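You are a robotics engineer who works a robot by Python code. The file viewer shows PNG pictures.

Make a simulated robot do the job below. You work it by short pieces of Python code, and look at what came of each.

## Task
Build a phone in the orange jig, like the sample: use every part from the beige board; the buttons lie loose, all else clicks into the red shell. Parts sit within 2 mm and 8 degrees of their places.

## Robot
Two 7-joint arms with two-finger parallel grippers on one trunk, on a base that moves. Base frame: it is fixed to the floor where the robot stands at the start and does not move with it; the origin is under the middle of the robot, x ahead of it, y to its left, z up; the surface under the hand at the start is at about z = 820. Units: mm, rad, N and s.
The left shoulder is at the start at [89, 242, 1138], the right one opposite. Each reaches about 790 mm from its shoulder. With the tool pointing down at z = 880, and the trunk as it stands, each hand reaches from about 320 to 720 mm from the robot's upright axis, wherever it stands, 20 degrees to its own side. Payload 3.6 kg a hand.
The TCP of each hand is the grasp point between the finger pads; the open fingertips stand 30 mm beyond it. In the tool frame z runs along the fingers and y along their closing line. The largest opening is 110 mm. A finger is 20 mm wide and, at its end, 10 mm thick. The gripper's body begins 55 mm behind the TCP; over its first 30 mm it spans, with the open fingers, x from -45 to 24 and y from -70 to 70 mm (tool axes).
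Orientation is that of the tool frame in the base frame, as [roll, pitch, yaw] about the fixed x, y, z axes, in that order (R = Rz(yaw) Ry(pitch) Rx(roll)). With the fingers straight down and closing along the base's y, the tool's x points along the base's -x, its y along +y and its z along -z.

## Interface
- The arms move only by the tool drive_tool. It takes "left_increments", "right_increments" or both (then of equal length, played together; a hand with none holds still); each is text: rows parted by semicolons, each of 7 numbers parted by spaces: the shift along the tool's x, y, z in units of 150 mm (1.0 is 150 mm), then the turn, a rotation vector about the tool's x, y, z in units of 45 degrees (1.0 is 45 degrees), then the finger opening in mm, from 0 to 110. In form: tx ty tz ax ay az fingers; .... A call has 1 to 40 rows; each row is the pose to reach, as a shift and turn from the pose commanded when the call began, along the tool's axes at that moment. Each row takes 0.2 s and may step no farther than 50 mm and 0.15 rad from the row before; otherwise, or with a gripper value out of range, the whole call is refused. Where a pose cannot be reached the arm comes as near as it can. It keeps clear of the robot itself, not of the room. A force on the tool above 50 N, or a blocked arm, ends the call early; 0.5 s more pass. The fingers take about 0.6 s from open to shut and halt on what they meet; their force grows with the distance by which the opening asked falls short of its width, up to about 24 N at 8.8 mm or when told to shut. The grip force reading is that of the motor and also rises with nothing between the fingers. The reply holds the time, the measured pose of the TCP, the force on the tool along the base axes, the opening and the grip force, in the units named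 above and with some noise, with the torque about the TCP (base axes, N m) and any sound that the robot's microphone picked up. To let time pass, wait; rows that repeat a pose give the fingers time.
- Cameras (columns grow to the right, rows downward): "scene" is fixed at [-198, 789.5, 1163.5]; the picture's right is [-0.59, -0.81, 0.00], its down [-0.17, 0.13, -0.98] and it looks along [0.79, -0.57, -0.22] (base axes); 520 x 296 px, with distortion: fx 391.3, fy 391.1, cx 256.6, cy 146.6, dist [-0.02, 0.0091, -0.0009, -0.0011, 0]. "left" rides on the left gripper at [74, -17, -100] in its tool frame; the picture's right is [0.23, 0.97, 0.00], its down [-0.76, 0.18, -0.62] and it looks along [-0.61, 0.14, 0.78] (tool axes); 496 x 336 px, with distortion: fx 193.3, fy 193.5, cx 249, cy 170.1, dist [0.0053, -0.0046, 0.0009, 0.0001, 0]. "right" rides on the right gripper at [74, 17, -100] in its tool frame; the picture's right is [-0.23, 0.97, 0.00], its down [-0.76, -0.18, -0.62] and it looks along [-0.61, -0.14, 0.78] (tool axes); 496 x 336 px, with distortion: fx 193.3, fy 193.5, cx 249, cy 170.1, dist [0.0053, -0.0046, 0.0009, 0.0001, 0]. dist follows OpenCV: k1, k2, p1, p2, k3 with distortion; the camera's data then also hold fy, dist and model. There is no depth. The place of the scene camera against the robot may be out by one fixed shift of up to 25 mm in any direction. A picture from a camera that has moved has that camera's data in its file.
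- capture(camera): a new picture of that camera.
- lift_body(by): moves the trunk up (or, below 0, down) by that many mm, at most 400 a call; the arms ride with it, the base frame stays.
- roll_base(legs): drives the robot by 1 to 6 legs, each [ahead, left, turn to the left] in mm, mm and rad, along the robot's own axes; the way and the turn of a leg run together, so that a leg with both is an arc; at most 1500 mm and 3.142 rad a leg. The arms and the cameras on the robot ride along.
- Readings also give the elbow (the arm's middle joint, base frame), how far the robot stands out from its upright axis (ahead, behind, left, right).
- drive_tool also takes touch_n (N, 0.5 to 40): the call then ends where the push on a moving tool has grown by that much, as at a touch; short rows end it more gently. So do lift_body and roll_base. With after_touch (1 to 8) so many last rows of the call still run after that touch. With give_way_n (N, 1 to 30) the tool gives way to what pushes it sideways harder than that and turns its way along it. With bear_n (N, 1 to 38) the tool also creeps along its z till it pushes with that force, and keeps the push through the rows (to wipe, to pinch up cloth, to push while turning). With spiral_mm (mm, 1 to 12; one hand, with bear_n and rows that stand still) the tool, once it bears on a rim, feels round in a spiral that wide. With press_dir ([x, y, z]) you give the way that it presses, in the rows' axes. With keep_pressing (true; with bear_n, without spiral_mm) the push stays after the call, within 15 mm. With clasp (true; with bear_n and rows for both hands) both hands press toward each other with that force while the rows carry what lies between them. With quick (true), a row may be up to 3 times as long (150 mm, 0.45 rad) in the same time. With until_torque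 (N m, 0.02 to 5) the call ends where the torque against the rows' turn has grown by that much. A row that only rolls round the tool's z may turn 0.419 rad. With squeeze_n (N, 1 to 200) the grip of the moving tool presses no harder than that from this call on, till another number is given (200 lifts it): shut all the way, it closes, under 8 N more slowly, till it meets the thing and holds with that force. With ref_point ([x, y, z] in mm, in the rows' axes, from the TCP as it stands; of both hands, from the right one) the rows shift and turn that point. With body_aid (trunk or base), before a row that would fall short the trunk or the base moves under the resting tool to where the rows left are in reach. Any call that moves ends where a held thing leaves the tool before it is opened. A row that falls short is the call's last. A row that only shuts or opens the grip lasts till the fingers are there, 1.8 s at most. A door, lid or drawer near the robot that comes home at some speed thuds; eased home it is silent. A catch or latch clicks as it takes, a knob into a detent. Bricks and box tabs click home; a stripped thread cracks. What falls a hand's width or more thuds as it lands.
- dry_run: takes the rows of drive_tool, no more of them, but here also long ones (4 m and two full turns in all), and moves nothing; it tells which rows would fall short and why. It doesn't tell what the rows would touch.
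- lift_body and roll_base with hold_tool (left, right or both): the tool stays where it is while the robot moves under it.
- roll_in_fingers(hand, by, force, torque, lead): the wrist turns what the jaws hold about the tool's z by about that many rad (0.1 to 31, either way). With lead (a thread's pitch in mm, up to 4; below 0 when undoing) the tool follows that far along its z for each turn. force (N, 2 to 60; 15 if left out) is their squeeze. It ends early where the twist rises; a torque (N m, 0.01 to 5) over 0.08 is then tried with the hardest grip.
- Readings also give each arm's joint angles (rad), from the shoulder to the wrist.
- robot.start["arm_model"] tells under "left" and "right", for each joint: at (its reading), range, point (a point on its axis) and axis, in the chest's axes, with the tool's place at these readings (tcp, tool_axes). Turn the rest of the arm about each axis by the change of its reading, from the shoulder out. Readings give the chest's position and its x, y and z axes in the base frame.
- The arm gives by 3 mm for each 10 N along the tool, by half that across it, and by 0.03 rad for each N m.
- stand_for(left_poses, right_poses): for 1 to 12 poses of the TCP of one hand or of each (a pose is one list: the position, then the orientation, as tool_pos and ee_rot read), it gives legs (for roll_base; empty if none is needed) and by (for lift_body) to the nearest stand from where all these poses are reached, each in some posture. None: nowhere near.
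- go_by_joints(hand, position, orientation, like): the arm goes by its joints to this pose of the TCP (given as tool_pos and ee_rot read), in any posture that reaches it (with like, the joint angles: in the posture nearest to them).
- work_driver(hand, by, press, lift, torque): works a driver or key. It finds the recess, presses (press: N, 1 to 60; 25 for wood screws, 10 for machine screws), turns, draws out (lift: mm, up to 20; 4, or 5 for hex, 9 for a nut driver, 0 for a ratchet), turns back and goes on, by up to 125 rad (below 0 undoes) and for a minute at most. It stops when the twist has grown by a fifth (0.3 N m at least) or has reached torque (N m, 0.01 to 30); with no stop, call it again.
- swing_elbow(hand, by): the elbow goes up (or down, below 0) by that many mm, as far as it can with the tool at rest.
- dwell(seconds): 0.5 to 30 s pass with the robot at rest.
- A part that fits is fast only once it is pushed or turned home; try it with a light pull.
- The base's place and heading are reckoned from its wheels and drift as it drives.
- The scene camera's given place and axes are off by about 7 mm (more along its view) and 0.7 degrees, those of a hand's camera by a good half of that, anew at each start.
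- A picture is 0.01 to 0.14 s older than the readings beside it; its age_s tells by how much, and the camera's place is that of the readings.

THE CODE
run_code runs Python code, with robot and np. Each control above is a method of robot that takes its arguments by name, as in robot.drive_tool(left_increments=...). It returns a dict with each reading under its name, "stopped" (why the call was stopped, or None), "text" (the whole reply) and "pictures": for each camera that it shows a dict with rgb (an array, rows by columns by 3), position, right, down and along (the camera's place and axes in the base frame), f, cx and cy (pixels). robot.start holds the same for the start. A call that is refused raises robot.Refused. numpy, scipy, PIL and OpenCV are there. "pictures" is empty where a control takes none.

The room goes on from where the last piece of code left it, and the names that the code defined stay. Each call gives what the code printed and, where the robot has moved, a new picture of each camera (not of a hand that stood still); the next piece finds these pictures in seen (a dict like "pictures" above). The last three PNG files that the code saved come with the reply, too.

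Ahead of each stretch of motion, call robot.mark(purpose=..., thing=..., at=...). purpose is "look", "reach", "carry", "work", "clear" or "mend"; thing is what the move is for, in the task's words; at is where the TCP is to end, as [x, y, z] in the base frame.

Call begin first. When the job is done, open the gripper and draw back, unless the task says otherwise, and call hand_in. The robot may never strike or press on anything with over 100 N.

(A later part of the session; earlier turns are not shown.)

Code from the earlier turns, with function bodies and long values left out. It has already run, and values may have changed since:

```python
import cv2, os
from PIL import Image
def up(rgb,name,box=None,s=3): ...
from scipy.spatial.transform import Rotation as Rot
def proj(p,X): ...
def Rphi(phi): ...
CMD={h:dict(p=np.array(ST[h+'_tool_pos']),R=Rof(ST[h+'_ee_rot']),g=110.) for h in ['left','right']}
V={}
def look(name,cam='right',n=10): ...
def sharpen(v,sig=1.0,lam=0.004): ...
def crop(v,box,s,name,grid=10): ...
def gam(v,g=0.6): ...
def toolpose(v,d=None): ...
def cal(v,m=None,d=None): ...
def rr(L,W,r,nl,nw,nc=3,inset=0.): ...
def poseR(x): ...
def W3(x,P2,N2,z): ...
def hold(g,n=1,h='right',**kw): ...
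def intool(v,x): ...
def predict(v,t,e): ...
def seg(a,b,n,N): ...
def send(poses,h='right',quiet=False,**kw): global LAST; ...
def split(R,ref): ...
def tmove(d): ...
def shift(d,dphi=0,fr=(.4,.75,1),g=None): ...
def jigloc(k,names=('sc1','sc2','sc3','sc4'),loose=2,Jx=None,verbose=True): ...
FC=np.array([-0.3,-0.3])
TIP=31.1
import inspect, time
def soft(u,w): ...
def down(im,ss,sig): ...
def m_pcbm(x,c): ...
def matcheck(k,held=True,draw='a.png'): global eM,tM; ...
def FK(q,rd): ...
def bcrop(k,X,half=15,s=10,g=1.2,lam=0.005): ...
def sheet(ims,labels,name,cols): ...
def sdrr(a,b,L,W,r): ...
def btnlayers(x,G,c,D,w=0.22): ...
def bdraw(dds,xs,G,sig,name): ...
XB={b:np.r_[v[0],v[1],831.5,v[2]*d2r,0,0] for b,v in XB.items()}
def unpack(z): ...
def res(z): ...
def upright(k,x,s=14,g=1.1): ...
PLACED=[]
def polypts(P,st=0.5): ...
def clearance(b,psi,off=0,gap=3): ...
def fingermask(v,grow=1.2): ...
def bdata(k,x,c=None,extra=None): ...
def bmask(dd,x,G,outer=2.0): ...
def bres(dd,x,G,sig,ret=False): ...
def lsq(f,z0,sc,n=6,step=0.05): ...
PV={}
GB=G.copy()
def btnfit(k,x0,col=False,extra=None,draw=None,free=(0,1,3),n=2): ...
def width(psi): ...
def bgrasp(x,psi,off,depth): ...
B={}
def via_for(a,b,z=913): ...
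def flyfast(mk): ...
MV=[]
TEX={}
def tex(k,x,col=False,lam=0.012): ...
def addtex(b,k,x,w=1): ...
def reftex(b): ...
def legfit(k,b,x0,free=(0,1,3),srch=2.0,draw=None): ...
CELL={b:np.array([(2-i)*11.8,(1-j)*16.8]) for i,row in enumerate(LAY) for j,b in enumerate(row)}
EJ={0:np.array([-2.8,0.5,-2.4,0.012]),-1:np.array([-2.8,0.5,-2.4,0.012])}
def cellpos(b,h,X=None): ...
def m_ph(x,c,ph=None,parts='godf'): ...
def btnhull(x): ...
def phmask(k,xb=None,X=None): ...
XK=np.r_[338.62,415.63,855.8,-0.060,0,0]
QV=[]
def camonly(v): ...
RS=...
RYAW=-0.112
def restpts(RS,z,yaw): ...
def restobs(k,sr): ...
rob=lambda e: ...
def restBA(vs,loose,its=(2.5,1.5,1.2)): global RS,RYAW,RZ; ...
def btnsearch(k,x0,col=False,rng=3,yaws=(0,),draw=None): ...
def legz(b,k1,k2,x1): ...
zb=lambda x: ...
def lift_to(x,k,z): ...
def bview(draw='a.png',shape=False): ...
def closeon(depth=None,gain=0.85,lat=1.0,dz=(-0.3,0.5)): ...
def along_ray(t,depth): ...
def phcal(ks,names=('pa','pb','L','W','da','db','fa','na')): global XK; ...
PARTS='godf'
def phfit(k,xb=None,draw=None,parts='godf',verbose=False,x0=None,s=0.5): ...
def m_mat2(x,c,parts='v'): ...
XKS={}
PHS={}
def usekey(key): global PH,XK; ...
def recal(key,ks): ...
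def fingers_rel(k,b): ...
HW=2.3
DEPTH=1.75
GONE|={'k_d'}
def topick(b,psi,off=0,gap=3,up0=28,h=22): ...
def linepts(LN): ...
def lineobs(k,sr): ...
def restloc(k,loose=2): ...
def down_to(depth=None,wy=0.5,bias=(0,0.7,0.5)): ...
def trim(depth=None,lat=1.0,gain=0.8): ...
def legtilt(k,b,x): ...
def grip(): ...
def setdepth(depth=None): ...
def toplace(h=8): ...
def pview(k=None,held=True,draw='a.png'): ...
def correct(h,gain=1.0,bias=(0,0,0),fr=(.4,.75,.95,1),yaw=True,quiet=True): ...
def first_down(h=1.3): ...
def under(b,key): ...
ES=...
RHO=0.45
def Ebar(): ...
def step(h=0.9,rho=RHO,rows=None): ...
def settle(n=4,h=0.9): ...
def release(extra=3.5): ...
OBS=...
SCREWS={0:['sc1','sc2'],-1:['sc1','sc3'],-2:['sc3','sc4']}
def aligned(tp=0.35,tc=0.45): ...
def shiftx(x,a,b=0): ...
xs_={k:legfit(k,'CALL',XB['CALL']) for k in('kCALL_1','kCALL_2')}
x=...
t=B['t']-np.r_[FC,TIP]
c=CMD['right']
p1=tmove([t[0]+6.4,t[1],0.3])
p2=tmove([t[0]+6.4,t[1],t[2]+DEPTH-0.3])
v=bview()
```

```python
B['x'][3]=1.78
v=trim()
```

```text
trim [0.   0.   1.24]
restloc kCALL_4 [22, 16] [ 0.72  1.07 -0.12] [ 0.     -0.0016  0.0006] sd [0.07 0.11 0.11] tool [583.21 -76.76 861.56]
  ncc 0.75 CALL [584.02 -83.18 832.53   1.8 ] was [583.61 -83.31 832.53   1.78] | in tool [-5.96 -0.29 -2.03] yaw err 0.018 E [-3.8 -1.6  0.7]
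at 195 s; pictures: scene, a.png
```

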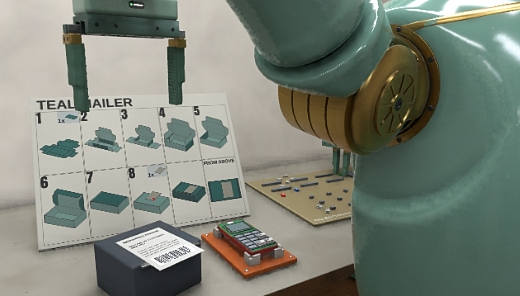

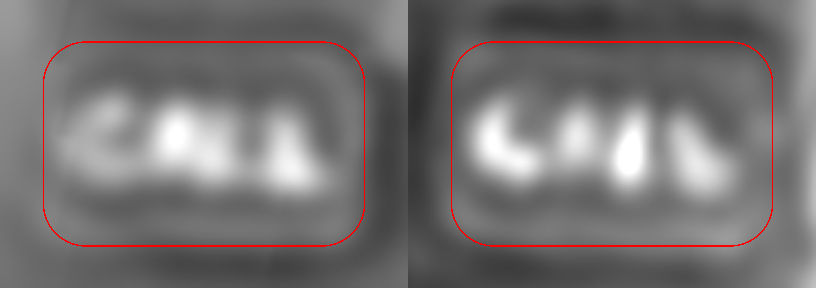

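```python
def grip():
    b=B['b']; k0=B['k']; t0=B['t'].copy(); XB[b]=B['x']; p0=toolpose(V[k0])[0]; th0=legtilt(k0,b,B['x'])[1]
    r=hold(width(B['psi'])-3.2,n=1); v=bview(); th=legtilt(B['k'],b,B['x'])[1]
    print('tool moved',(toolpose(v)[0]-p0).round(2),'along-pad change %.2f'%(B['t'][0]-t0[0]),'(same depth %.2f)'%(along_ray(B['t'],TIP-t0[2])[0]-t0[0]),'tilt before %.3f after %.3f'%(th0,th)); B.update(t0=t0,th0=th0,th1=th)
    ims=[crop(gam(sharpen(V[kk],0.75,0.004),0.6),(232,120,278,165),14,None,grid=0) for kk in(k0,B['k'])]; Image.fromarray(np.hstack(ims)).save('b.png'); return v
v=grip()
```

```text
t=195.4 pos [582.8, -74.8, 861.6] cmd [587.  -75.1 860.8] phi -78.0 zaxis [ 0.0009 -0.007 ] F [0.1, -0.1, 0.3] M [0.0, 0.01, -0.02] open 12.4 grip 6.8 q [1.75, 1.0, -1.84, 1.48, -2.0, 1.54, -1.66]
    ['right_mean force: [0.17, -0.63, -0.27]']
restloc kCALL_5 [21, 16] [ 0.51 -0.3   0.07] [-0.0002 -0.0011  0.0011] sd [0.07 0.1  0.11] tool [582.74 -76.2  861.16]
  ncc 0.83 CALL [584.04 -83.69 832.53   1.79] was [584.02 -83.18 832.53   1.8 ] | in tool [-7.09 -0.02 -2.41] yaw err 0.003 E [-4.2 -1.1  0.3]
tool moved [-0.47  0.56 -0.4 ] along-pad change -1.13 (same depth -1.37) tilt before 0.026 after -0.033
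at 195 s; pictures: scene, right, a.png, b.png
```

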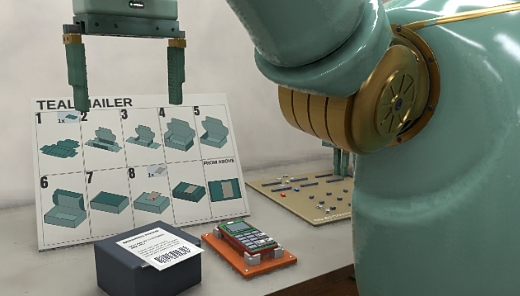

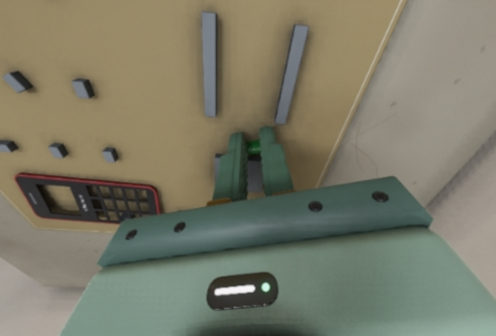

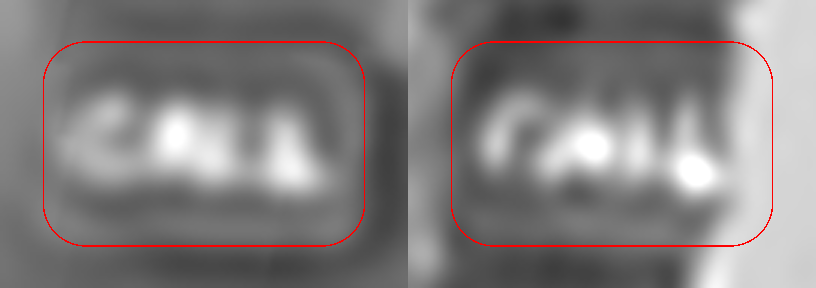

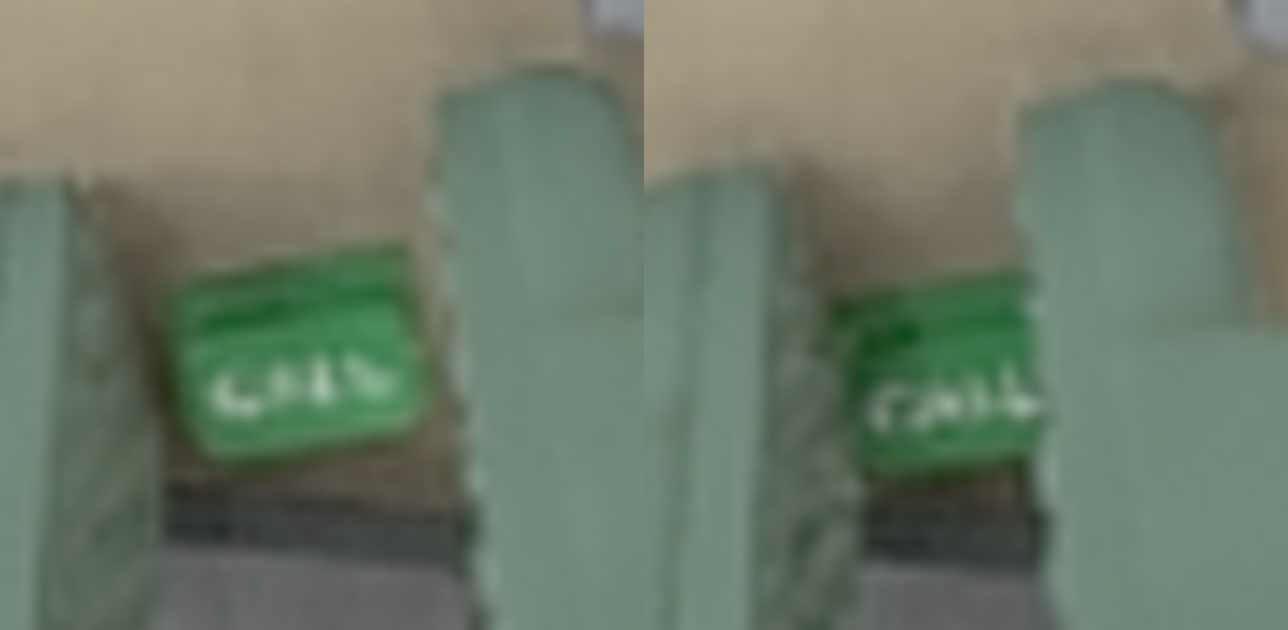

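```python
setdepth(2.3)
v=toplace()
up(gam(sharpen(v,0.8,0.008),0.8)['rgb'],'b.png',s=3,box=(100,0,400,240))
```

```text
depth 2.30 in tool [-7.16 -0.03 -2.3 ]
t=199.5 pos [369.6, 429.7, 900.5] cmd [372.1 429.6 900.4] phi 176.2 zaxis [ 0.0005 -0.0076] F [0.9, 0.0, -0.1] M [-0.01, 0.0, -0.02] open 12.5 grip 6.7 q [1.56, -0.19, -1.54, 1.49, -2.43, 2.0, 1.18]
qCALL_6 offset [-0.52  0.62 10.27] yaw 0.003 tilt -0.10 | ncc 0.76 slip [-0.   -0.17] | mat [ 0.88 -1.07 -0.13 -0.  ] E [-1.96  0.54  0.48 -0.  ] F [0.9, 0.0, -0.1]
at 199 s; pictures: scene, right, s.png, a.png, b.png
```

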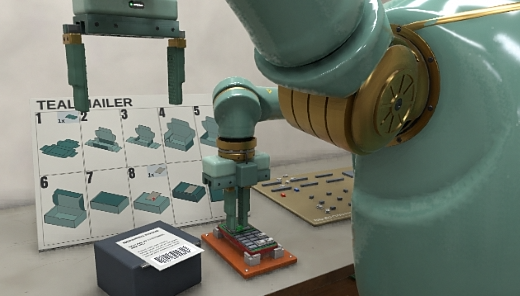

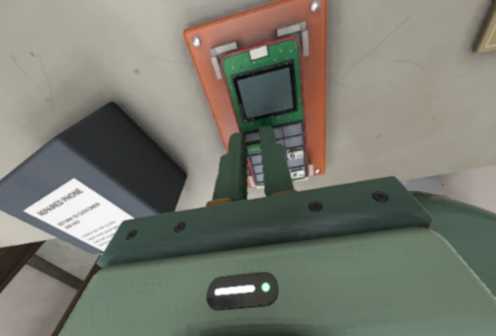

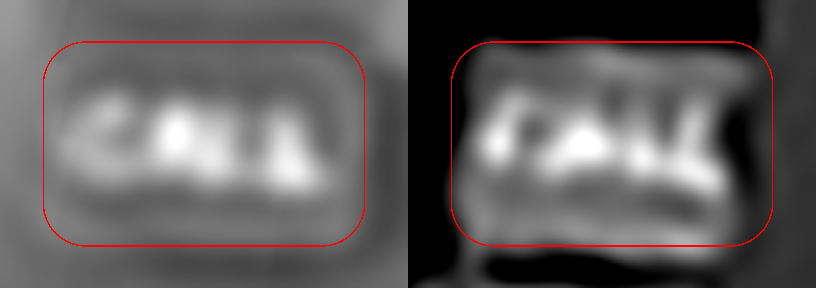

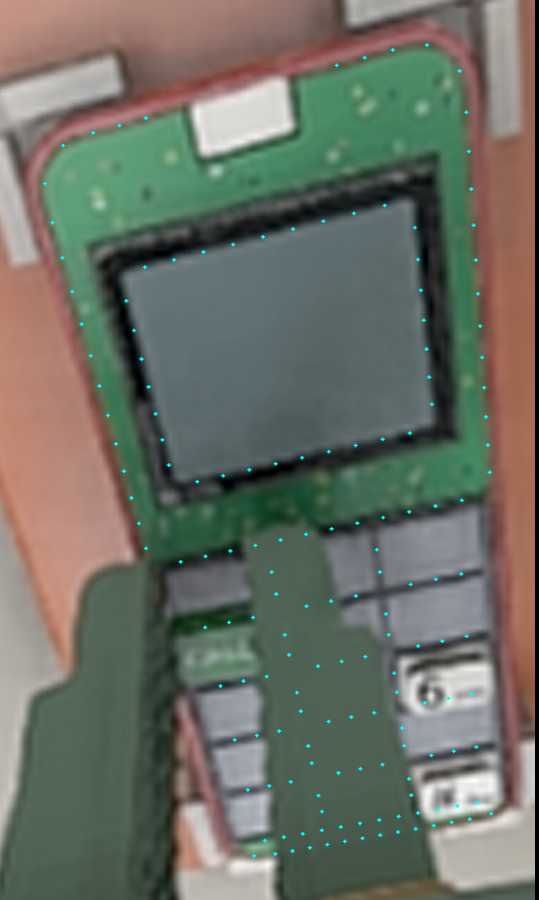

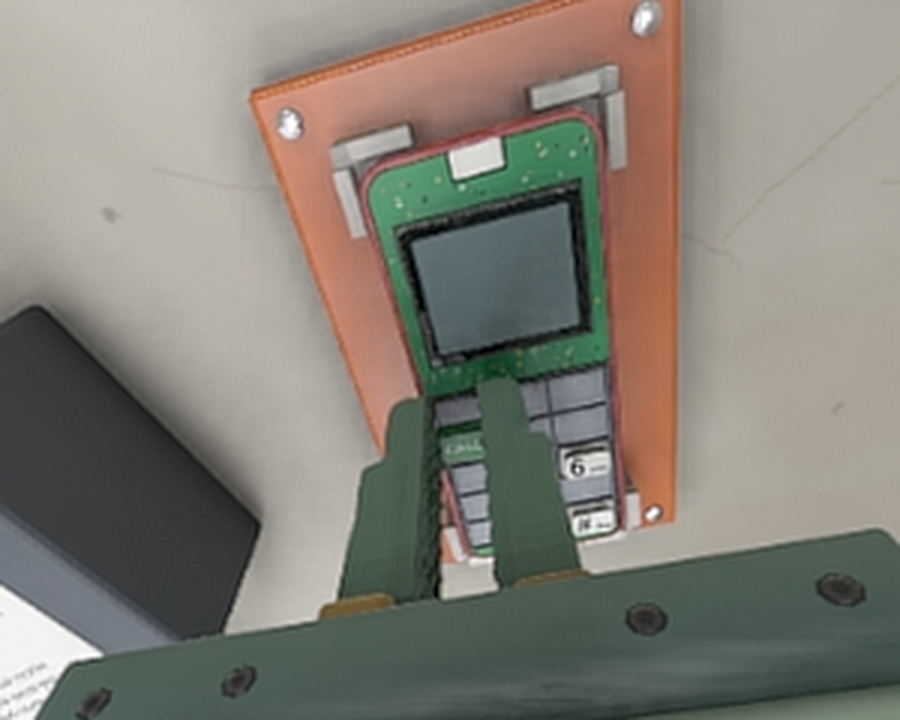

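```python
k=B['k']; old=XKS[-2].copy(); XKS[-2]=B['X'].copy(); XKS[-2][4:]=0; usekey(-2)
for parts in('g','o','d','f'): print(parts,(phfit(k,B['xb'],None,parts,s=1)[:4]-XK[:4]).round(3))
recal(-2,[k]); dX=XK[:3]-old[:3]; print(dX)
EJ[-2][:3]+=dX; ES[-2]=[EJ[-2][:3].copy()]
v=pview(k)
for b in '6#':
    x=legfit(k,b,np.r_[cellpos(b,-HW,B['X']),XK[3],0,0],srch=1.0); print(b,(poseR(B['X']).T@(x[:3]-cellpos(b,0,B['X']))).round(2),round(x[3]-XK[3],3),round(legfit.ncc,2))
```

```text
g [-0.501  0.201 -0.003 -0.002]
o [-0.149 -0.004  0.281  0.003]
d [ 0.017 -0.237 -0.115  0.   ]
f [ 0.728 -0.049 -0.015  0.   ]
[339.209 413.952 855.666  -0.067   0.      0.   ] {'pa': 26.934, 'pb': 0.182, 'L': 125.194, 'W': 53.865, 'da': 58.919, 'db': 0.249, 'fa': 31.251, 'na': -30.998}
[ 0.64196683 -1.00969648 -0.14868209]
qCALL_6 offset [-0.23  0.56 10.34] yaw 0.001 tilt -0.10 | ncc 0.76 slip [-0.   -0.17] | mat [-0.02 -0.03 -0.05  0.  ] E [-1.06 -0.5   0.4  -0.  ] F [0.9, 0.0, -0.1]
6 [-0.19  0.03 -2.3 ] -0.04 0.93
Traceback (most recent call last):
  File "code171", line 8, in <module>
    x=legfit(k,b,np.r_[cellpos(b,-HW,B['X']),XK[3],0,0],srch=1.0); print(b,(poseR(B['X']).T@(x[:3]-cellpos(b,0,B['X']))).round(2),round(x[3]-XK[3],3),round(legfit.ncc,2))
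  File "code122", line 31, in legfit
    x=best[1]; free=list(free); sc=np.array([.3,.3,.3,.03,.03,.03])[free]
      ~~~~^^^
TypeError: 'NoneType' object is not subscriptable
at 199 s; pictures: s.png, a.png
```

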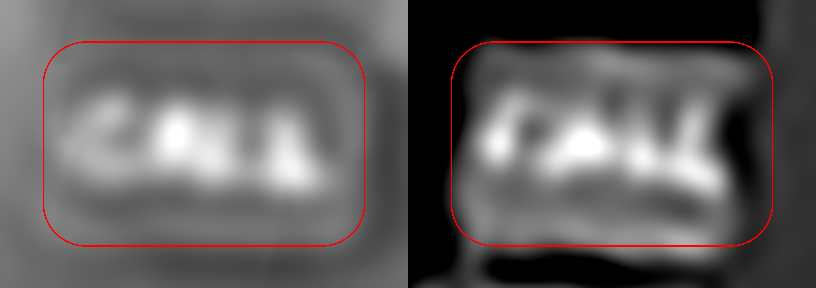

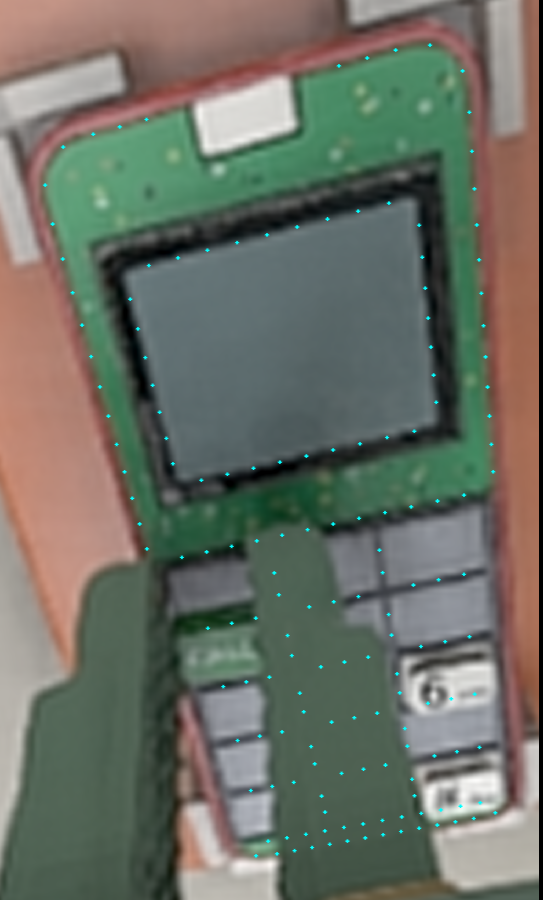

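```python
step(h=1.0,rows=(.4,.75,.95,1))
settle(3)
```

```text
move [ 0.08 -0.13 -8.05] turn 0.000
qCALL_7 offset [-0.94 -1.34  0.41] yaw 0.003 tilt -0.10 | ncc 0.78 slip [ 0.02 -0.17] | mat [ 0.01  0.17 -0.41  0.  ] E [-2.03 -2.27 -1.48  0.  ] F [-0.5, 0.2, 0.1]
  move [0.77 1.07 0.59] turn 0.000
qCALL_8 offset [ 0.08 -0.34  1.02] yaw 0.003 tilt -0.10 | ncc 0.77 slip [ 0.   -0.16] | mat [-0.02  0.13 -0.29 -0.  ] E [-1.65 -2.43 -1.47 -0.  ] F [-0.1, 0.4, -0.5]
aligned
at 201 s; pictures: scene, right, s.png, a.png
```

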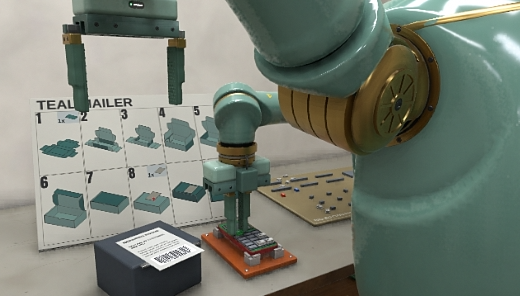

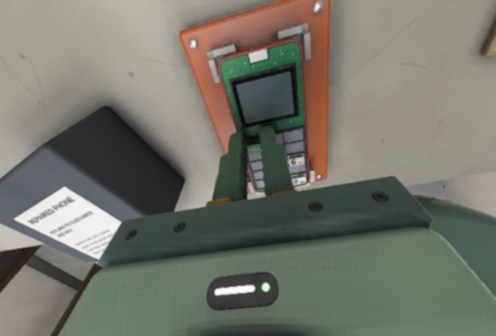

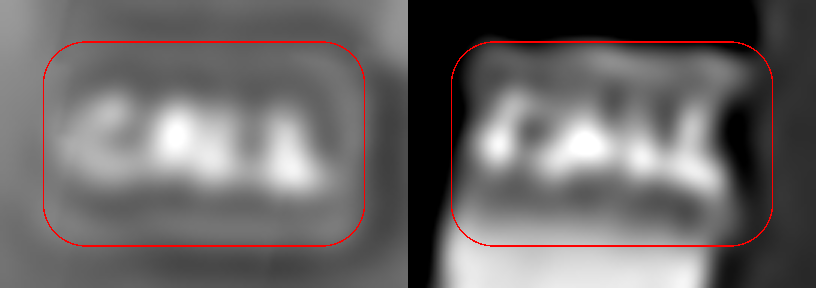

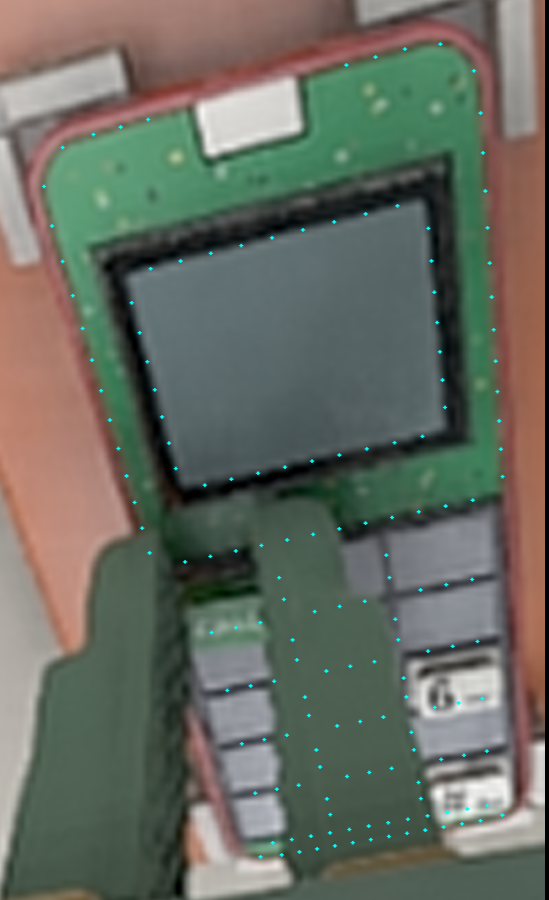

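```python
def overlay(k,x,name=None,box=(236,130,272,166),s=22,g=0.7):
    c=cal(k); im=crop(gam(sharpen(c,0.75,0.006),g),box,s,None,grid=0)
    for P,col in((W3(x,*rr(GB[0],GB[1],GB[2],6,10,2),0)[0],(255,0,0)),(W3(x,*seg((0,0),(0,0),1,(1,0)),0)[0],(255,0,0)),(W3(x,*rr(GB[4],GB[5],.3,6,10,1),-5.65)[0],(0,255,255))):
        for p in proj(c,P): cv2.circle(im,tuple((((p-box[:2]))*s).astype(int)),2,col,-1)
    if name: Image.fromarray(im).save(name)
    return im
xs_={q[0]:q[2] for q in QV}
ims=[overlay('kCALL_4',np.r_[584.02,-83.18,832.53,1.78,0,0]),overlay('kCALL_5',np.r_[584.04,-83.69,832.53,1.79,0,0]),overlay('qCALL_6',xs_['qCALL_6']),overlay('qCALL_8',xs_['qCALL_8'])]
sheet(ims,['k4','k5','q6','q8'],'b.png',2)
```

```text
at 201 s; pictures: b.png
```

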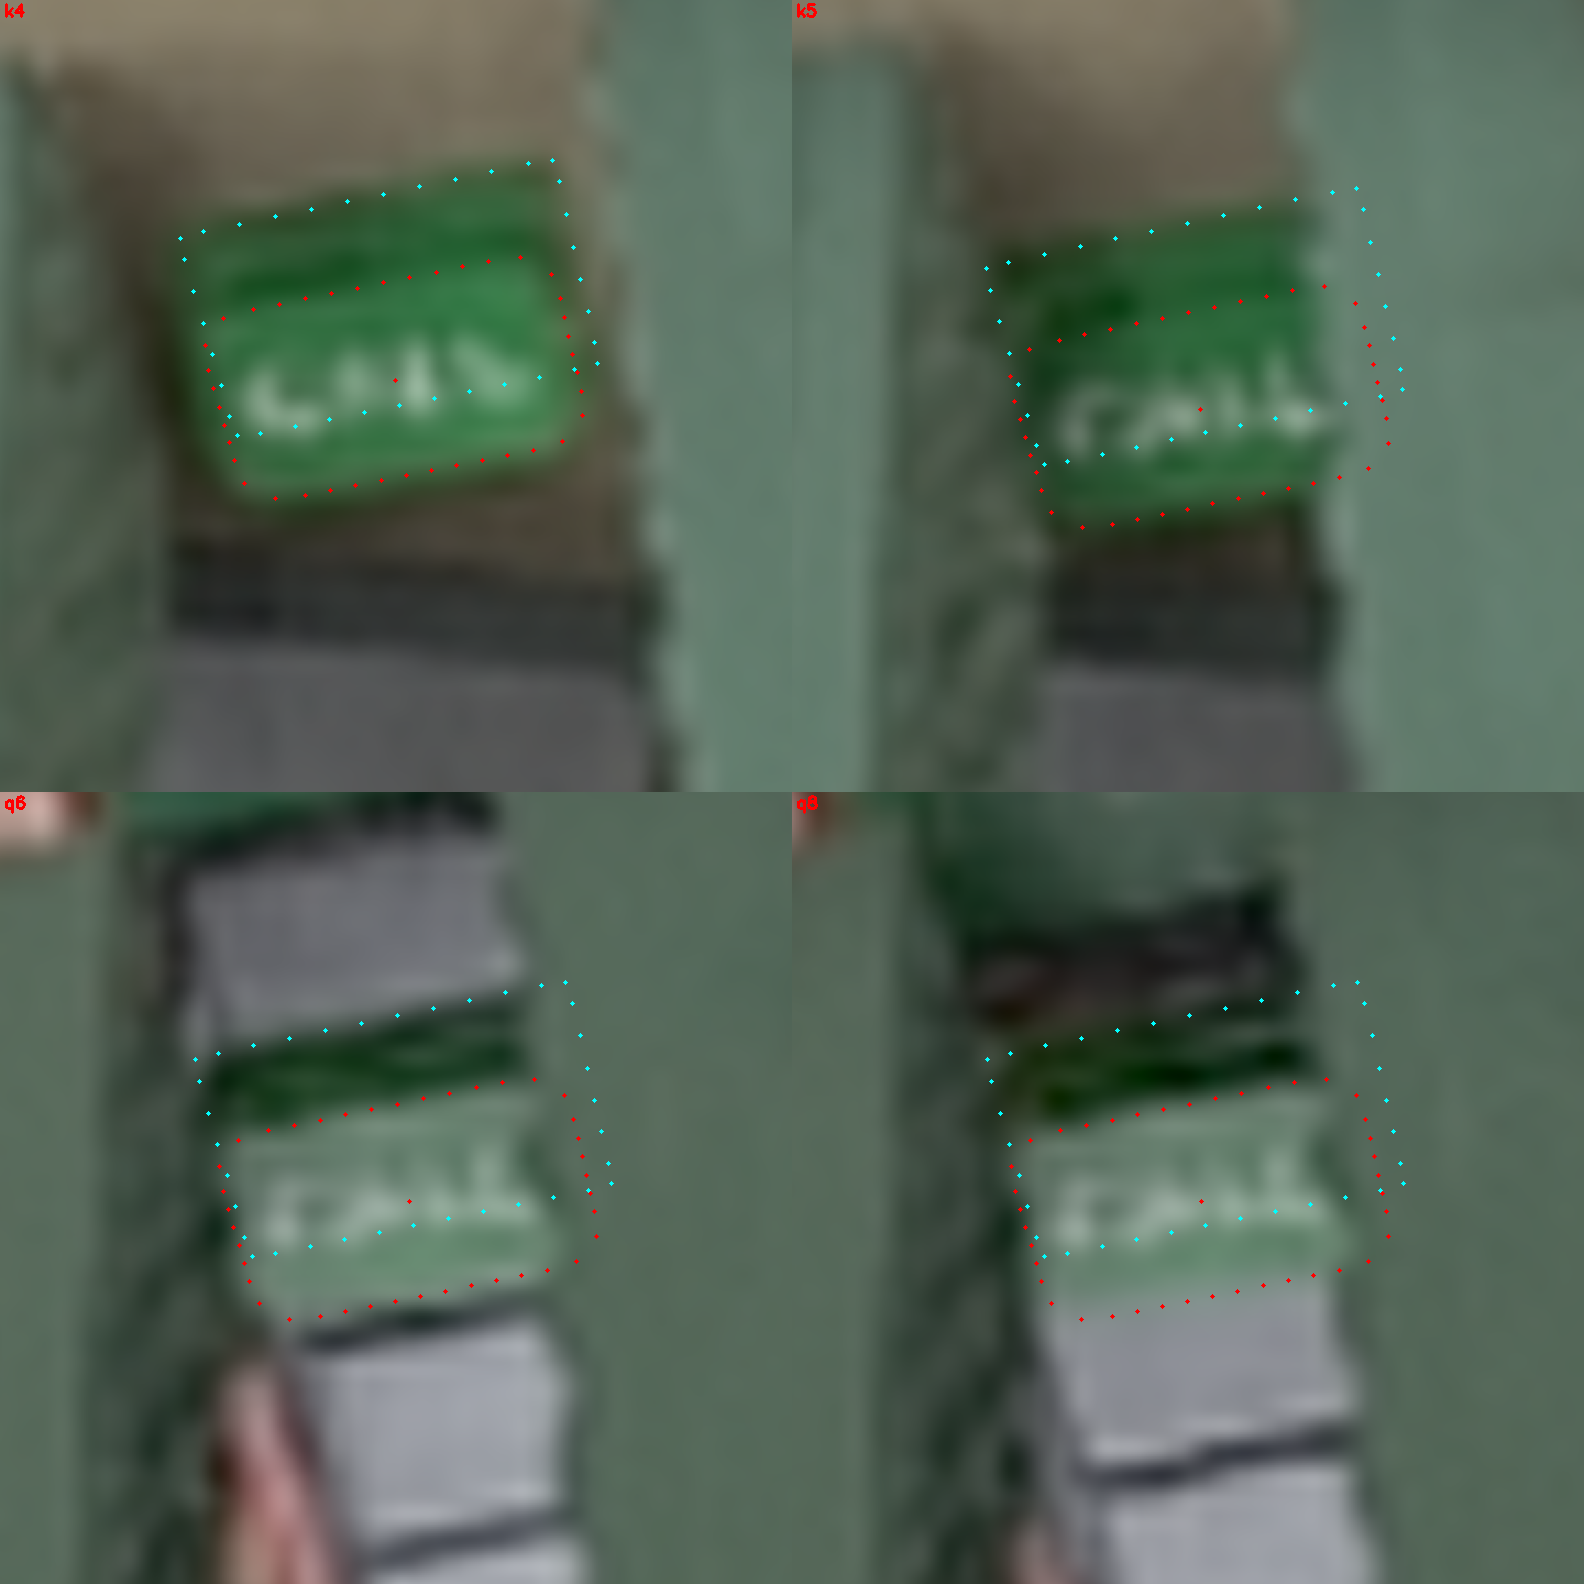

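```python
v=release()
overlay(B['k'],B['xb'],'a.png',box=(232,124,276,166),s=20);
```

```text
t=201.6 pos [369.0, 430.3, 892.6] cmd [373.  430.6 893. ] phi 176.3 zaxis [ 0.0006 -0.0056] F [-0.2, 1.0, 0.1] M [0.01, -0.02, 0.01] open 16.8 grip 0.1 q [1.55, -0.19, -1.55, 1.48, -2.44, 1.99, 1.18]
    ['right_mean force: [-0.27, -0.31, 0.04]']
qCALL_9 offset [-0.85 -0.15 -2.08] yaw 0.030 tilt -0.23 | ncc 0.84  | mat [-0.02  0.17 -0.22 -0.  ] E [-1.2  -2.13 -0.75  0.  ] F [-0.2, 1.0, 0.1]
change [-0.93  0.19 -3.1 ]
at 202 s; pictures: scene, right, s.png, b.png, a.png
```

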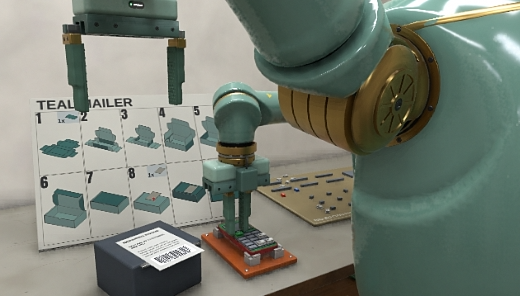

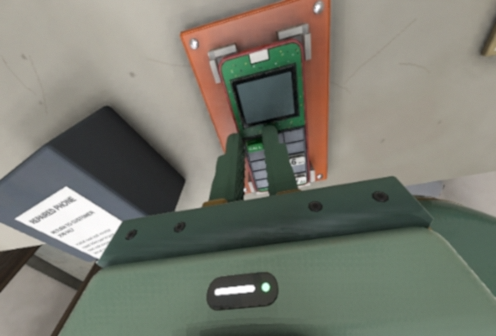

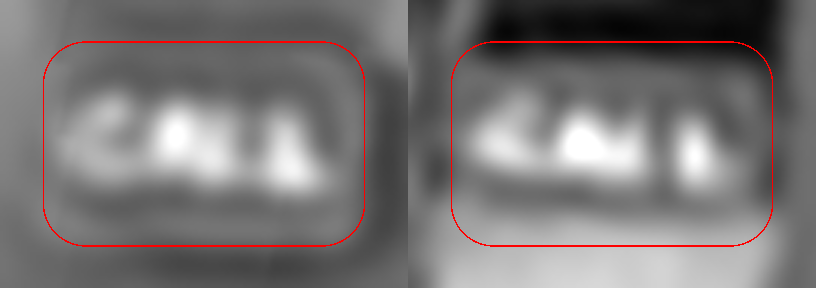

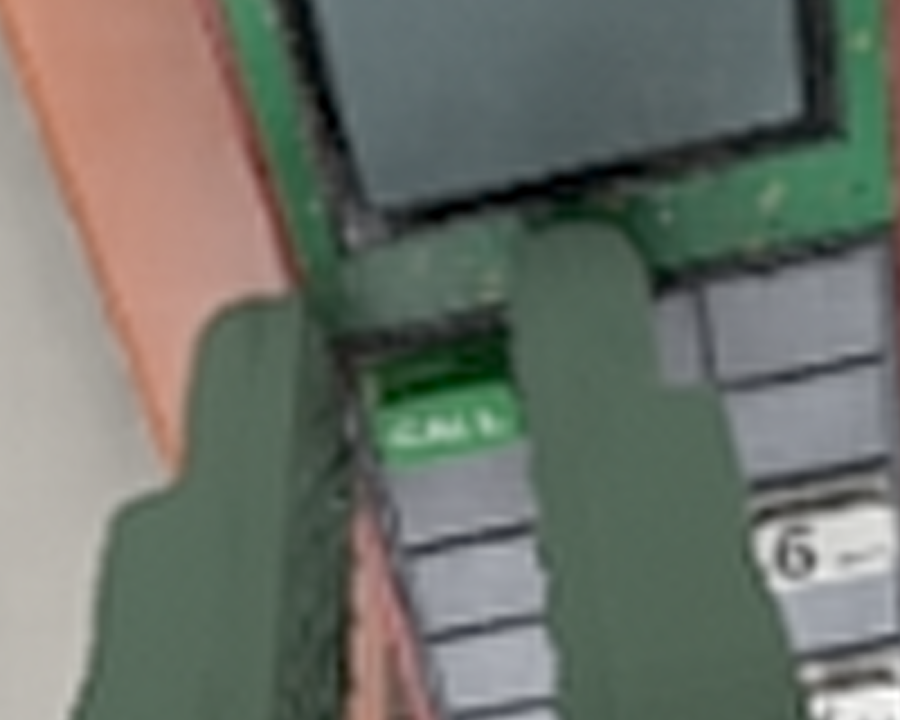

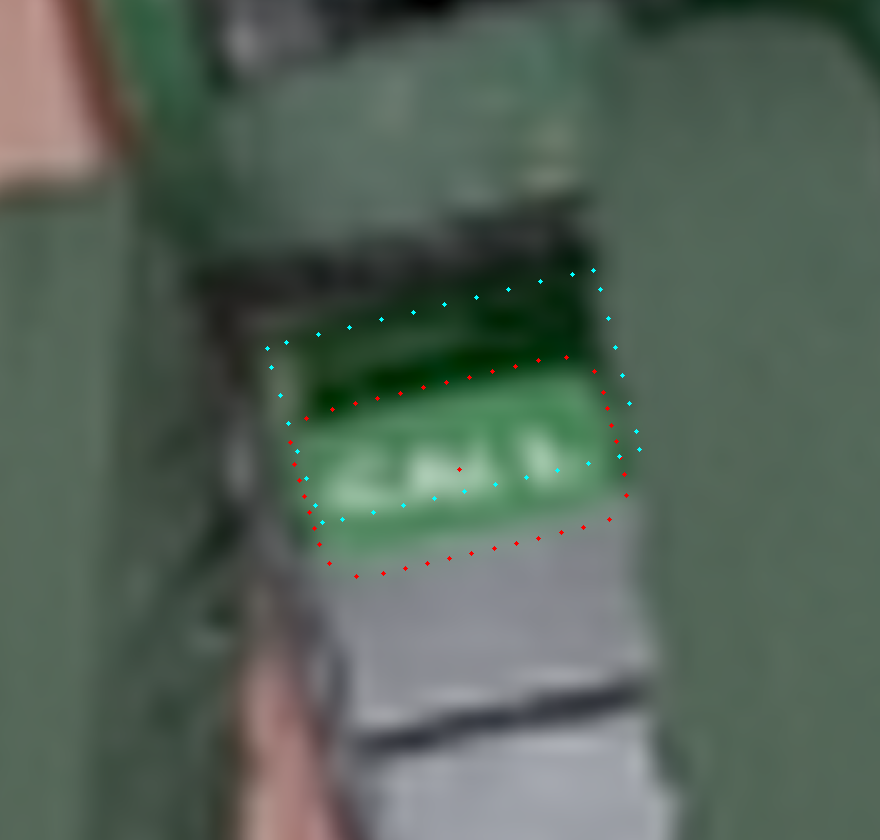

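```python
def fingers_rel(k,b,X=None):
    X=B['X'] if X is None else X; p,R=toolpose(V[k]); return poseR(X).T@(p+R@np.r_[FC,TIP]-X[:3])-np.r_[CELL[b],0]
o=fingers_rel(B['k'],'CALL'); print(o)
robot.mark(purpose='mend',thing='button CALL',at=(CMD['right']['p']+[-1.5,0,-2]).round(1).tolist())
B['Es'].append(B['E'][:3]); bias=(1-RHO)*(B['E'][:3]-Ebar())
d=poseR(XK)@np.array([-0.8,-0.15-o[1],3.0-o[2]])+bias; print(d)
r=send(shift(d,fr=(.7,1)),quiet=True); v=pview(held=False,draw=None); print(fingers_rel(B['k'],'CALL').round(2))
```

```text
[ 7.6499161  -0.00355637  5.45526697]
[-0.6097369  -0.09540726 -2.06337007]
qCALL_10 offset [-0.32 -0.35 -1.42] yaw 0.047 tilt -0.23 | ncc 0.78  | mat [ 0.1   0.39 -0.86 -0.  ] E [-1.96 -2.5  -2.11  0.  ] F [-0.4, -0.1, -0.7]
[ 6.33 -0.55  2.04]
at 202 s; pictures: scene, right, s.png
```

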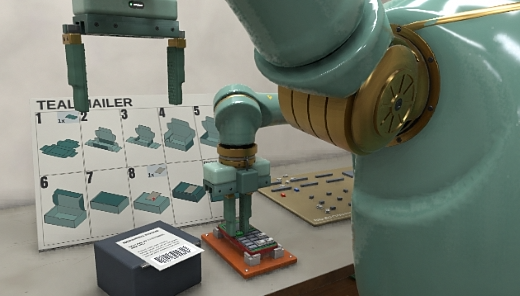

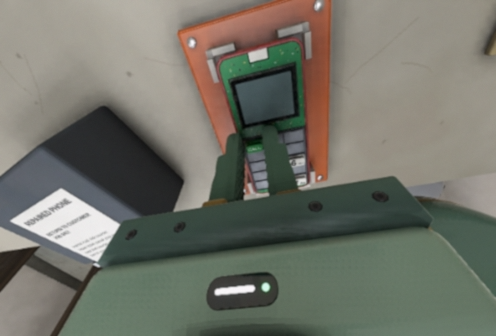

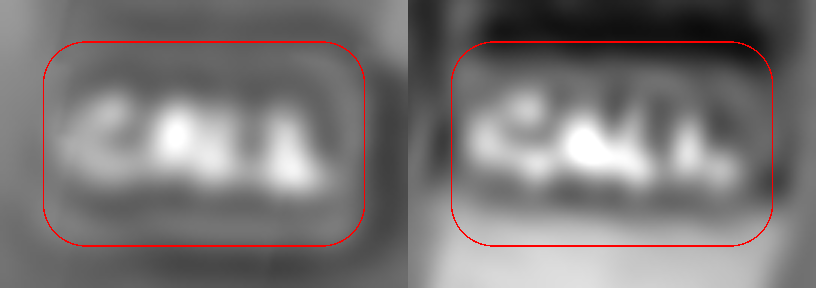

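```python
r=hold(GB[1]-2.4,n=1)
r=send(shift(poseR(XK)@np.array([-1.8,0.5,0.6]),fr=(1,))); v=pview(held=False,draw=None); print(fingers_rel(B['k'],'CALL').round(2))
overlay(B['k'],B['xb'],'a.png',box=(232,124,276,166),s=20);
```

```text
t=203.0 pos [368.0, 429.4, 889.7] cmd [372.4 430.5 890.9] phi 176.3 zaxis [ 0.0006 -0.0056] F [-0.3, 0.2, 0.5] M [-0.02, 0.01, 0.01] open 12.4 grip 5.2 q [1.54, -0.19, -1.55, 1.48, -2.44, 1.98, 1.19]
    ['right_mean force: [-0.06, -0.11, 0.1]']
t=203.5 pos [367.7, 429.8, 890.1] cmd [370.6 431.1 891.5] phi 176.3 zaxis [ 0.0006 -0.0056] F [1.0, 0.4, 1.6] M [-0.01, -0.03, 0.01] open 12.4 grip 5.0 q [1.54, -0.19, -1.55, 1.49, -2.44, 1.98, 1.19]
qCALL_11 offset [ 0.97 -0.35 -2.33] yaw 0.066 tilt -0.56 | ncc 0.36  | mat [-0.79 -0.06  0.03  0.  ] E [-0.72 -2.3  -1.73  0.  ] F [1.0, 0.4, 1.6]
[5.81 0.15 3.  ]
at 204 s; pictures: scene, right, s.png, a.png
```

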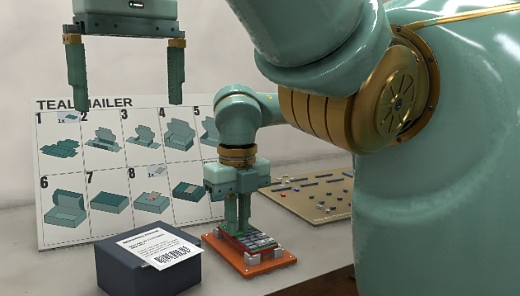

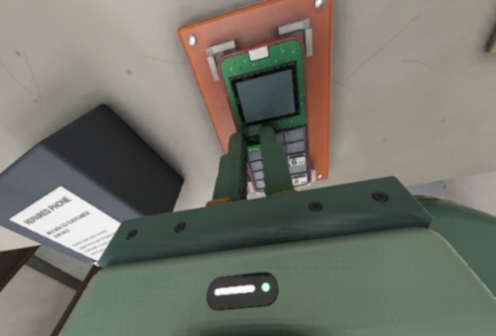

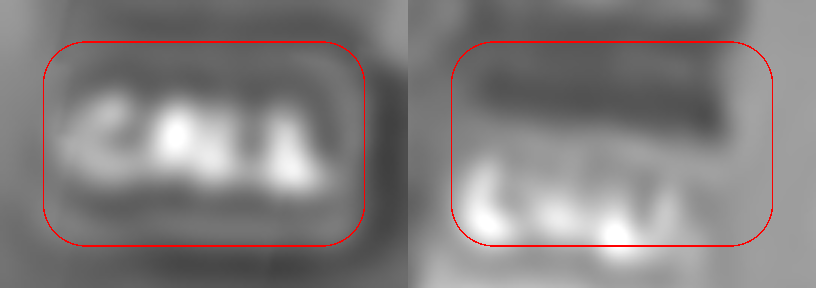

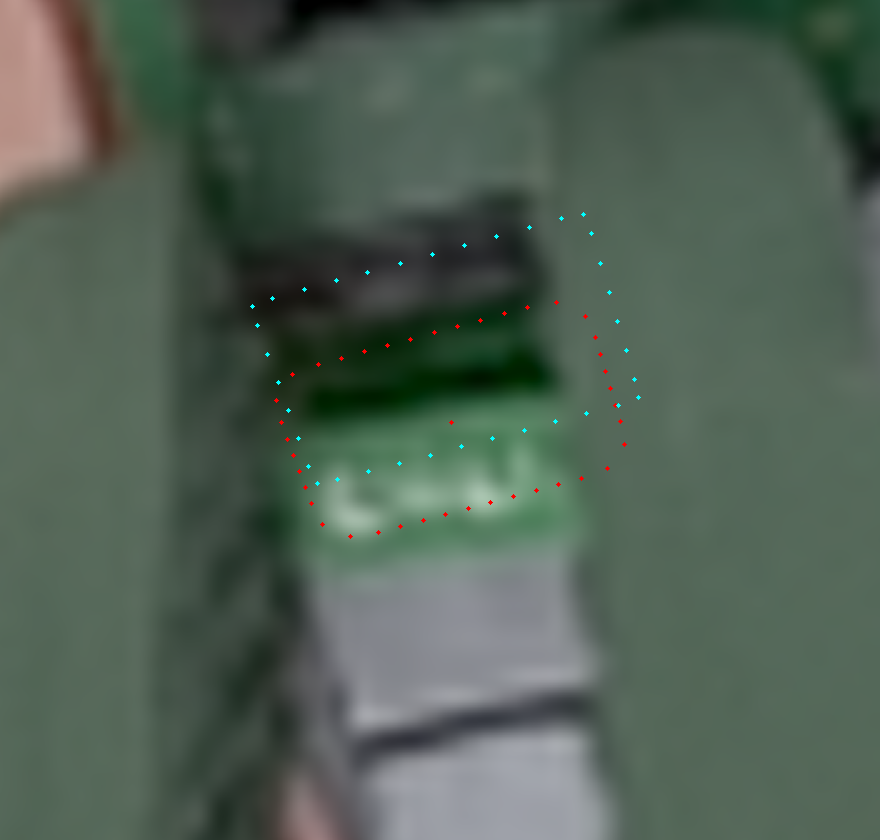

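```python
exec(inspect.getsource(pview).replace("srch=1.0","srch=1.0 if held else 2.0").replace("np.r_[cellpos(b,-HW),XK[3],0,0]","np.r_[cellpos(b,-HW,B['X']),XK[3],0,0]")) if False else None
r=hold(17,n=1)
def pview(k=None,held=True,draw='a.png'):
    b=B['b']
    if k is None:
        B['n']+=1; k='q%s_%d'%(b,B['n']); v=look(k,n=30); jigloc(k,SCREWS[B['key']],verbose=False)
    v=V[k]; B['k']=k
    x0=predict(v,B['th'],B['eh']) if held else np.r_[cellpos(b,-HW),XK[3],0,0]
    X=phfit(k,x0,draw,PARTS)
    if not held: x0=np.r_[cellpos(b,-HW,X),X[3],0,0]
    x=legfit(k,b,x0,srch=1.0 if held else 2.5,draw='s.png'); ncc=legfit.ncc; t,e=intool(v,x); th=legtilt(k,b,x)[1]
    if held:
        slip=t-B['th']; x=x0.copy()
        if abs(slip[0])>0.15: x[:3]+=toolpose(v)[1][:,0]*slip[0]
        x[:3]-=toolpose(v)[1][:,1]*(B['th'][1]-FC[1])*0.7
    o=poseR(X).T@(x[:3]-cellpos(b,0,X)); dy=(x[3]-X[3]+np.pi)%(2*np.pi)-np.pi
    B.update(xb=x,X=X,o=o,dy=dy,tilt=th); QV.append((k,B['key'],x.copy(),list(PLACED)))
    c=CMD['right']; p,R=toolpose(v); E=np.r_[p-c['p']-(X[:3]-XK[:3]),split(R,c['phi'])[0]-c['phi']]; B['E']=E; MV.append((b,k,c['p'].copy(),E,o.copy(),v['rd']['right_joint angles']))
    print(k,'offset',o.round(2),'yaw %.3f tilt %.2f'%(dy,th),'| ncc %.2f'%ncc,('slip '+str(slip[:2].round(2))) if held else '','| mat',(X[:4]-XK[:4]).round(2),'E',E.round(2),'F',v['rd']['right_force'])
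    return v
v=pview(held=False,draw=None)
overlay(B['k'],B['xb'],'a.png',box=(232,124,276,166),s=20);
```

```text
t=204.1 pos [368.0, 430.1, 890.6] cmd [370.6 431.1 891.5] phi 176.3 zaxis [ 0.0005 -0.0076] F [0.2, 0.1, -0.2] M [0.0, -0.02, 0.02] open 16.8 grip 0.0 q [1.54, -0.19, -1.55, 1.48, -2.44, 1.98, 1.19]
    ['right_mean force: [0.38, 0.21, 0.37]']
qCALL_12 offset [-0.24 -0.02 -2.3 ] yaw -0.018 tilt -0.04 | ncc 0.86  | mat [-0.76  0.01  0.02  0.  ] E [-0.39 -2.   -1.21  0.  ] F [0.2, 0.1, -0.2]
at 204 s; pictures: scene, right, s.png, a.png
```

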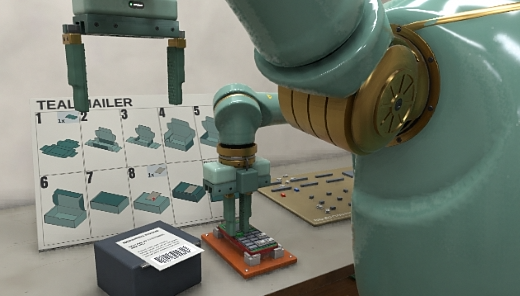

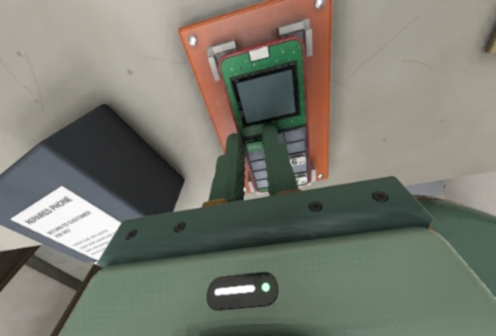

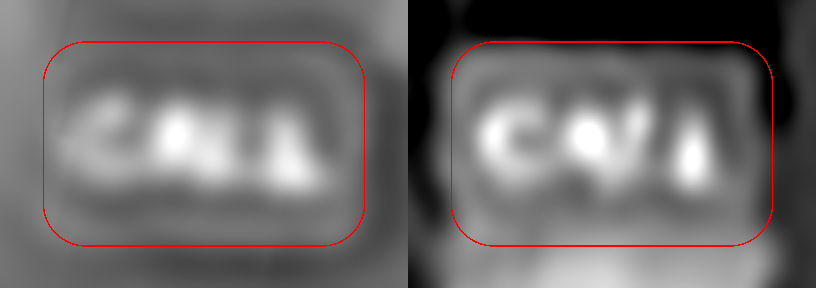

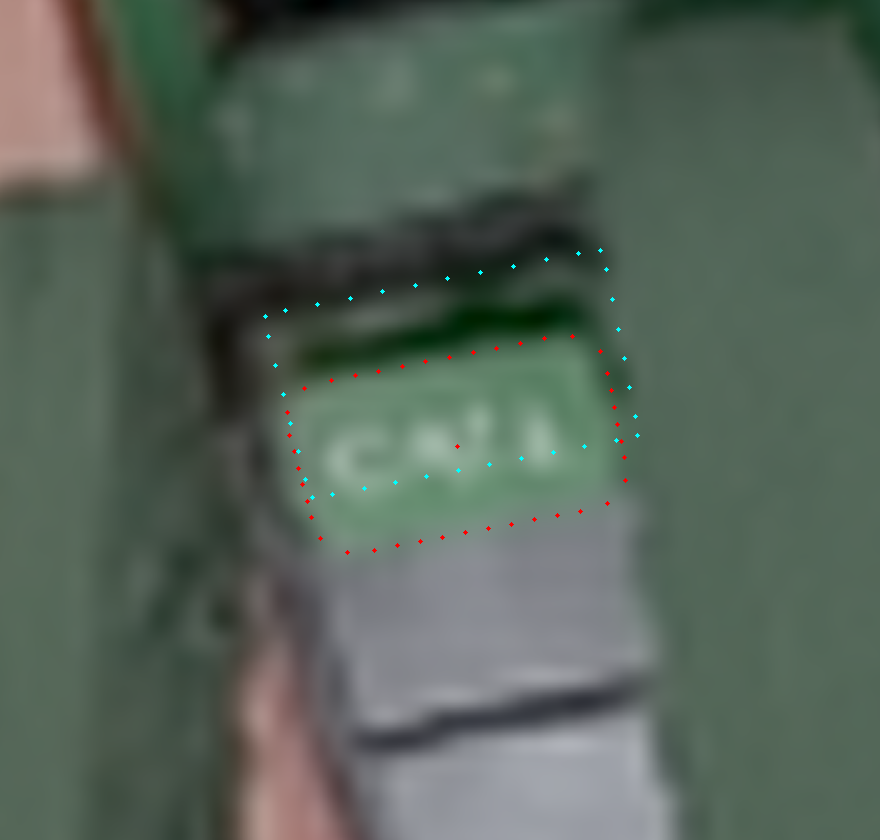

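```python
PLACED.append('CALL'); GONE|={'call'}
for key in XKS: XKS[key][:3]+=poseR(XKS[key])@[-0.77,0,0]
XKS[0][0]+=0.3
OBS.append(np.array([(491,-122),(480.5,-176),(474,-180.5),(440,-174),(450,-115)]))
HT=5.65; WT=0.25; ZTOP=3.7
def tiltR(sx,sy,ax=0.15,ay=0.105):
    n=np.array([sx*ax,sy*ay,1]); n/=np.linalg.norm(n); a=np.cross([0,0,1],n); return Rot.from_rotvec(a/np.linalg.norm(a)*np.arcsin(np.linalg.norm(a))).as_matrix()
def tipclear(b,psi,off,sx,sy,placed,depth=1.8,o=(0,0),hb=0,ax=0.15,ay=0.105):
    T=tiltR(sx,sy,ax,ay); top=np.r_[CELL[b]+o,WT+hb]+T@[0,0,HT]; R=T@Rphi(psi); g=width(psi)/2-0.5
    P=np.array([(x-off,s*y,depth) for s in(1,-1) for x in np.linspace(-9,9,19) for y in np.linspace(g,g+10.5,12)])@R.T+top
    z=np.full(len(P),0.5)
    for p in placed: z[sdrr(P[:,0]-CELL[p][0],P[:,1]-CELL[p][1],8.5,13.4,1.7)<0]=ZTOP
    return (P[:,2]-z).min()
pl=list(PLACED)
for b,psi,offs in [('3',-np.pi/2,(-3,0,3)),('9',0,(-3,0,3)),('END',-np.pi/2,(-3,0,3)),('1',-np.pi/2,(-7,)),('8',-np.pi/2,(-3,0,3)),('5',-np.pi/2,(3,)),('4',0,(-5,)),('2',-np.pi/2,(-3,0,3)),('OK',-np.pi/2,(-3,0,3)),('7',-np.pi/2,(-3,0)),('*',-np.pi/2,(0,))]:
    res_=[]
    for off in offs:
        best=max((min(tipclear(b,psi,off,sx,sy,pl,o=(-sx*1.1,-sy*1.1),hb=0.2),tipclear(b,psi,off,sx,sy,pl,o=(sx*.3,sy*.3),hb=0)),sx,sy) for sx in(1,-1) for sy in(1,-1))
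        res_.append((off,round(float(best[0]),2),best[1:],'pick',round(float(clearance(b,psi,off,gap=2.5)),1)))
    print(b,res_); pl.append(b)
```

```text
3 [(-3, 0.81, (1, -1), 'pick', 7.6), (0, 0.51, (1, 1), 'pick', 4.6), (3, 0.81, (1, 1), 'pick', 1.6)]
9 [(-3, 0.93, (1, -1), 'pick', 94.5), (0, -1.53, (1, 1), 'pick', 96.3), (3, 0.93, (-1, 1), 'pick', 98.1)]
END [(-3, 0.81, (1, -1), 'pick', 26.5), (0, 0.51, (1, 1), 'pick', 23.5), (3, 0.81, (1, 1), 'pick', 20.5)]
1 [(-7, 1.23, (-1, -1), 'pick', 1.6)]
8 [(-3, 0.81, (1, -1), 'pick', 3.9), (0, 0.51, (1, 1), 'pick', 5.3), (3, -0.63, (1, 1), 'pick', 7.5)]
5 [(3, -0.63, (1, 1), 'pick', 5.4)]
4 [(-5, 0.98, (1, 1), 'pick', 2.6)]
2 [(-3, -0.63, (1, -1), 'pick', 12.2), (0, 0.51, (1, 1), 'pick', 11.4), (3, -0.63, (1, 1), 'pick', 11.1)]
OK [(-3, 0.81, (1, -1), 'pick', 3.8), (0, 0.51, (1, 1), 'pick', 6.8), (3, 0.81, (1, 1), 'pick', 9.8)]
7 [(-3, 0.81, (-1, -1), 'pick', 7.1), (0, 0.51, (-1, 1), 'pick', 4.5)]
* [(0, 0.51, (-1, 1), 'pick', -0.4)]
at 204 s; pictures: none, as the robot has not moved
```

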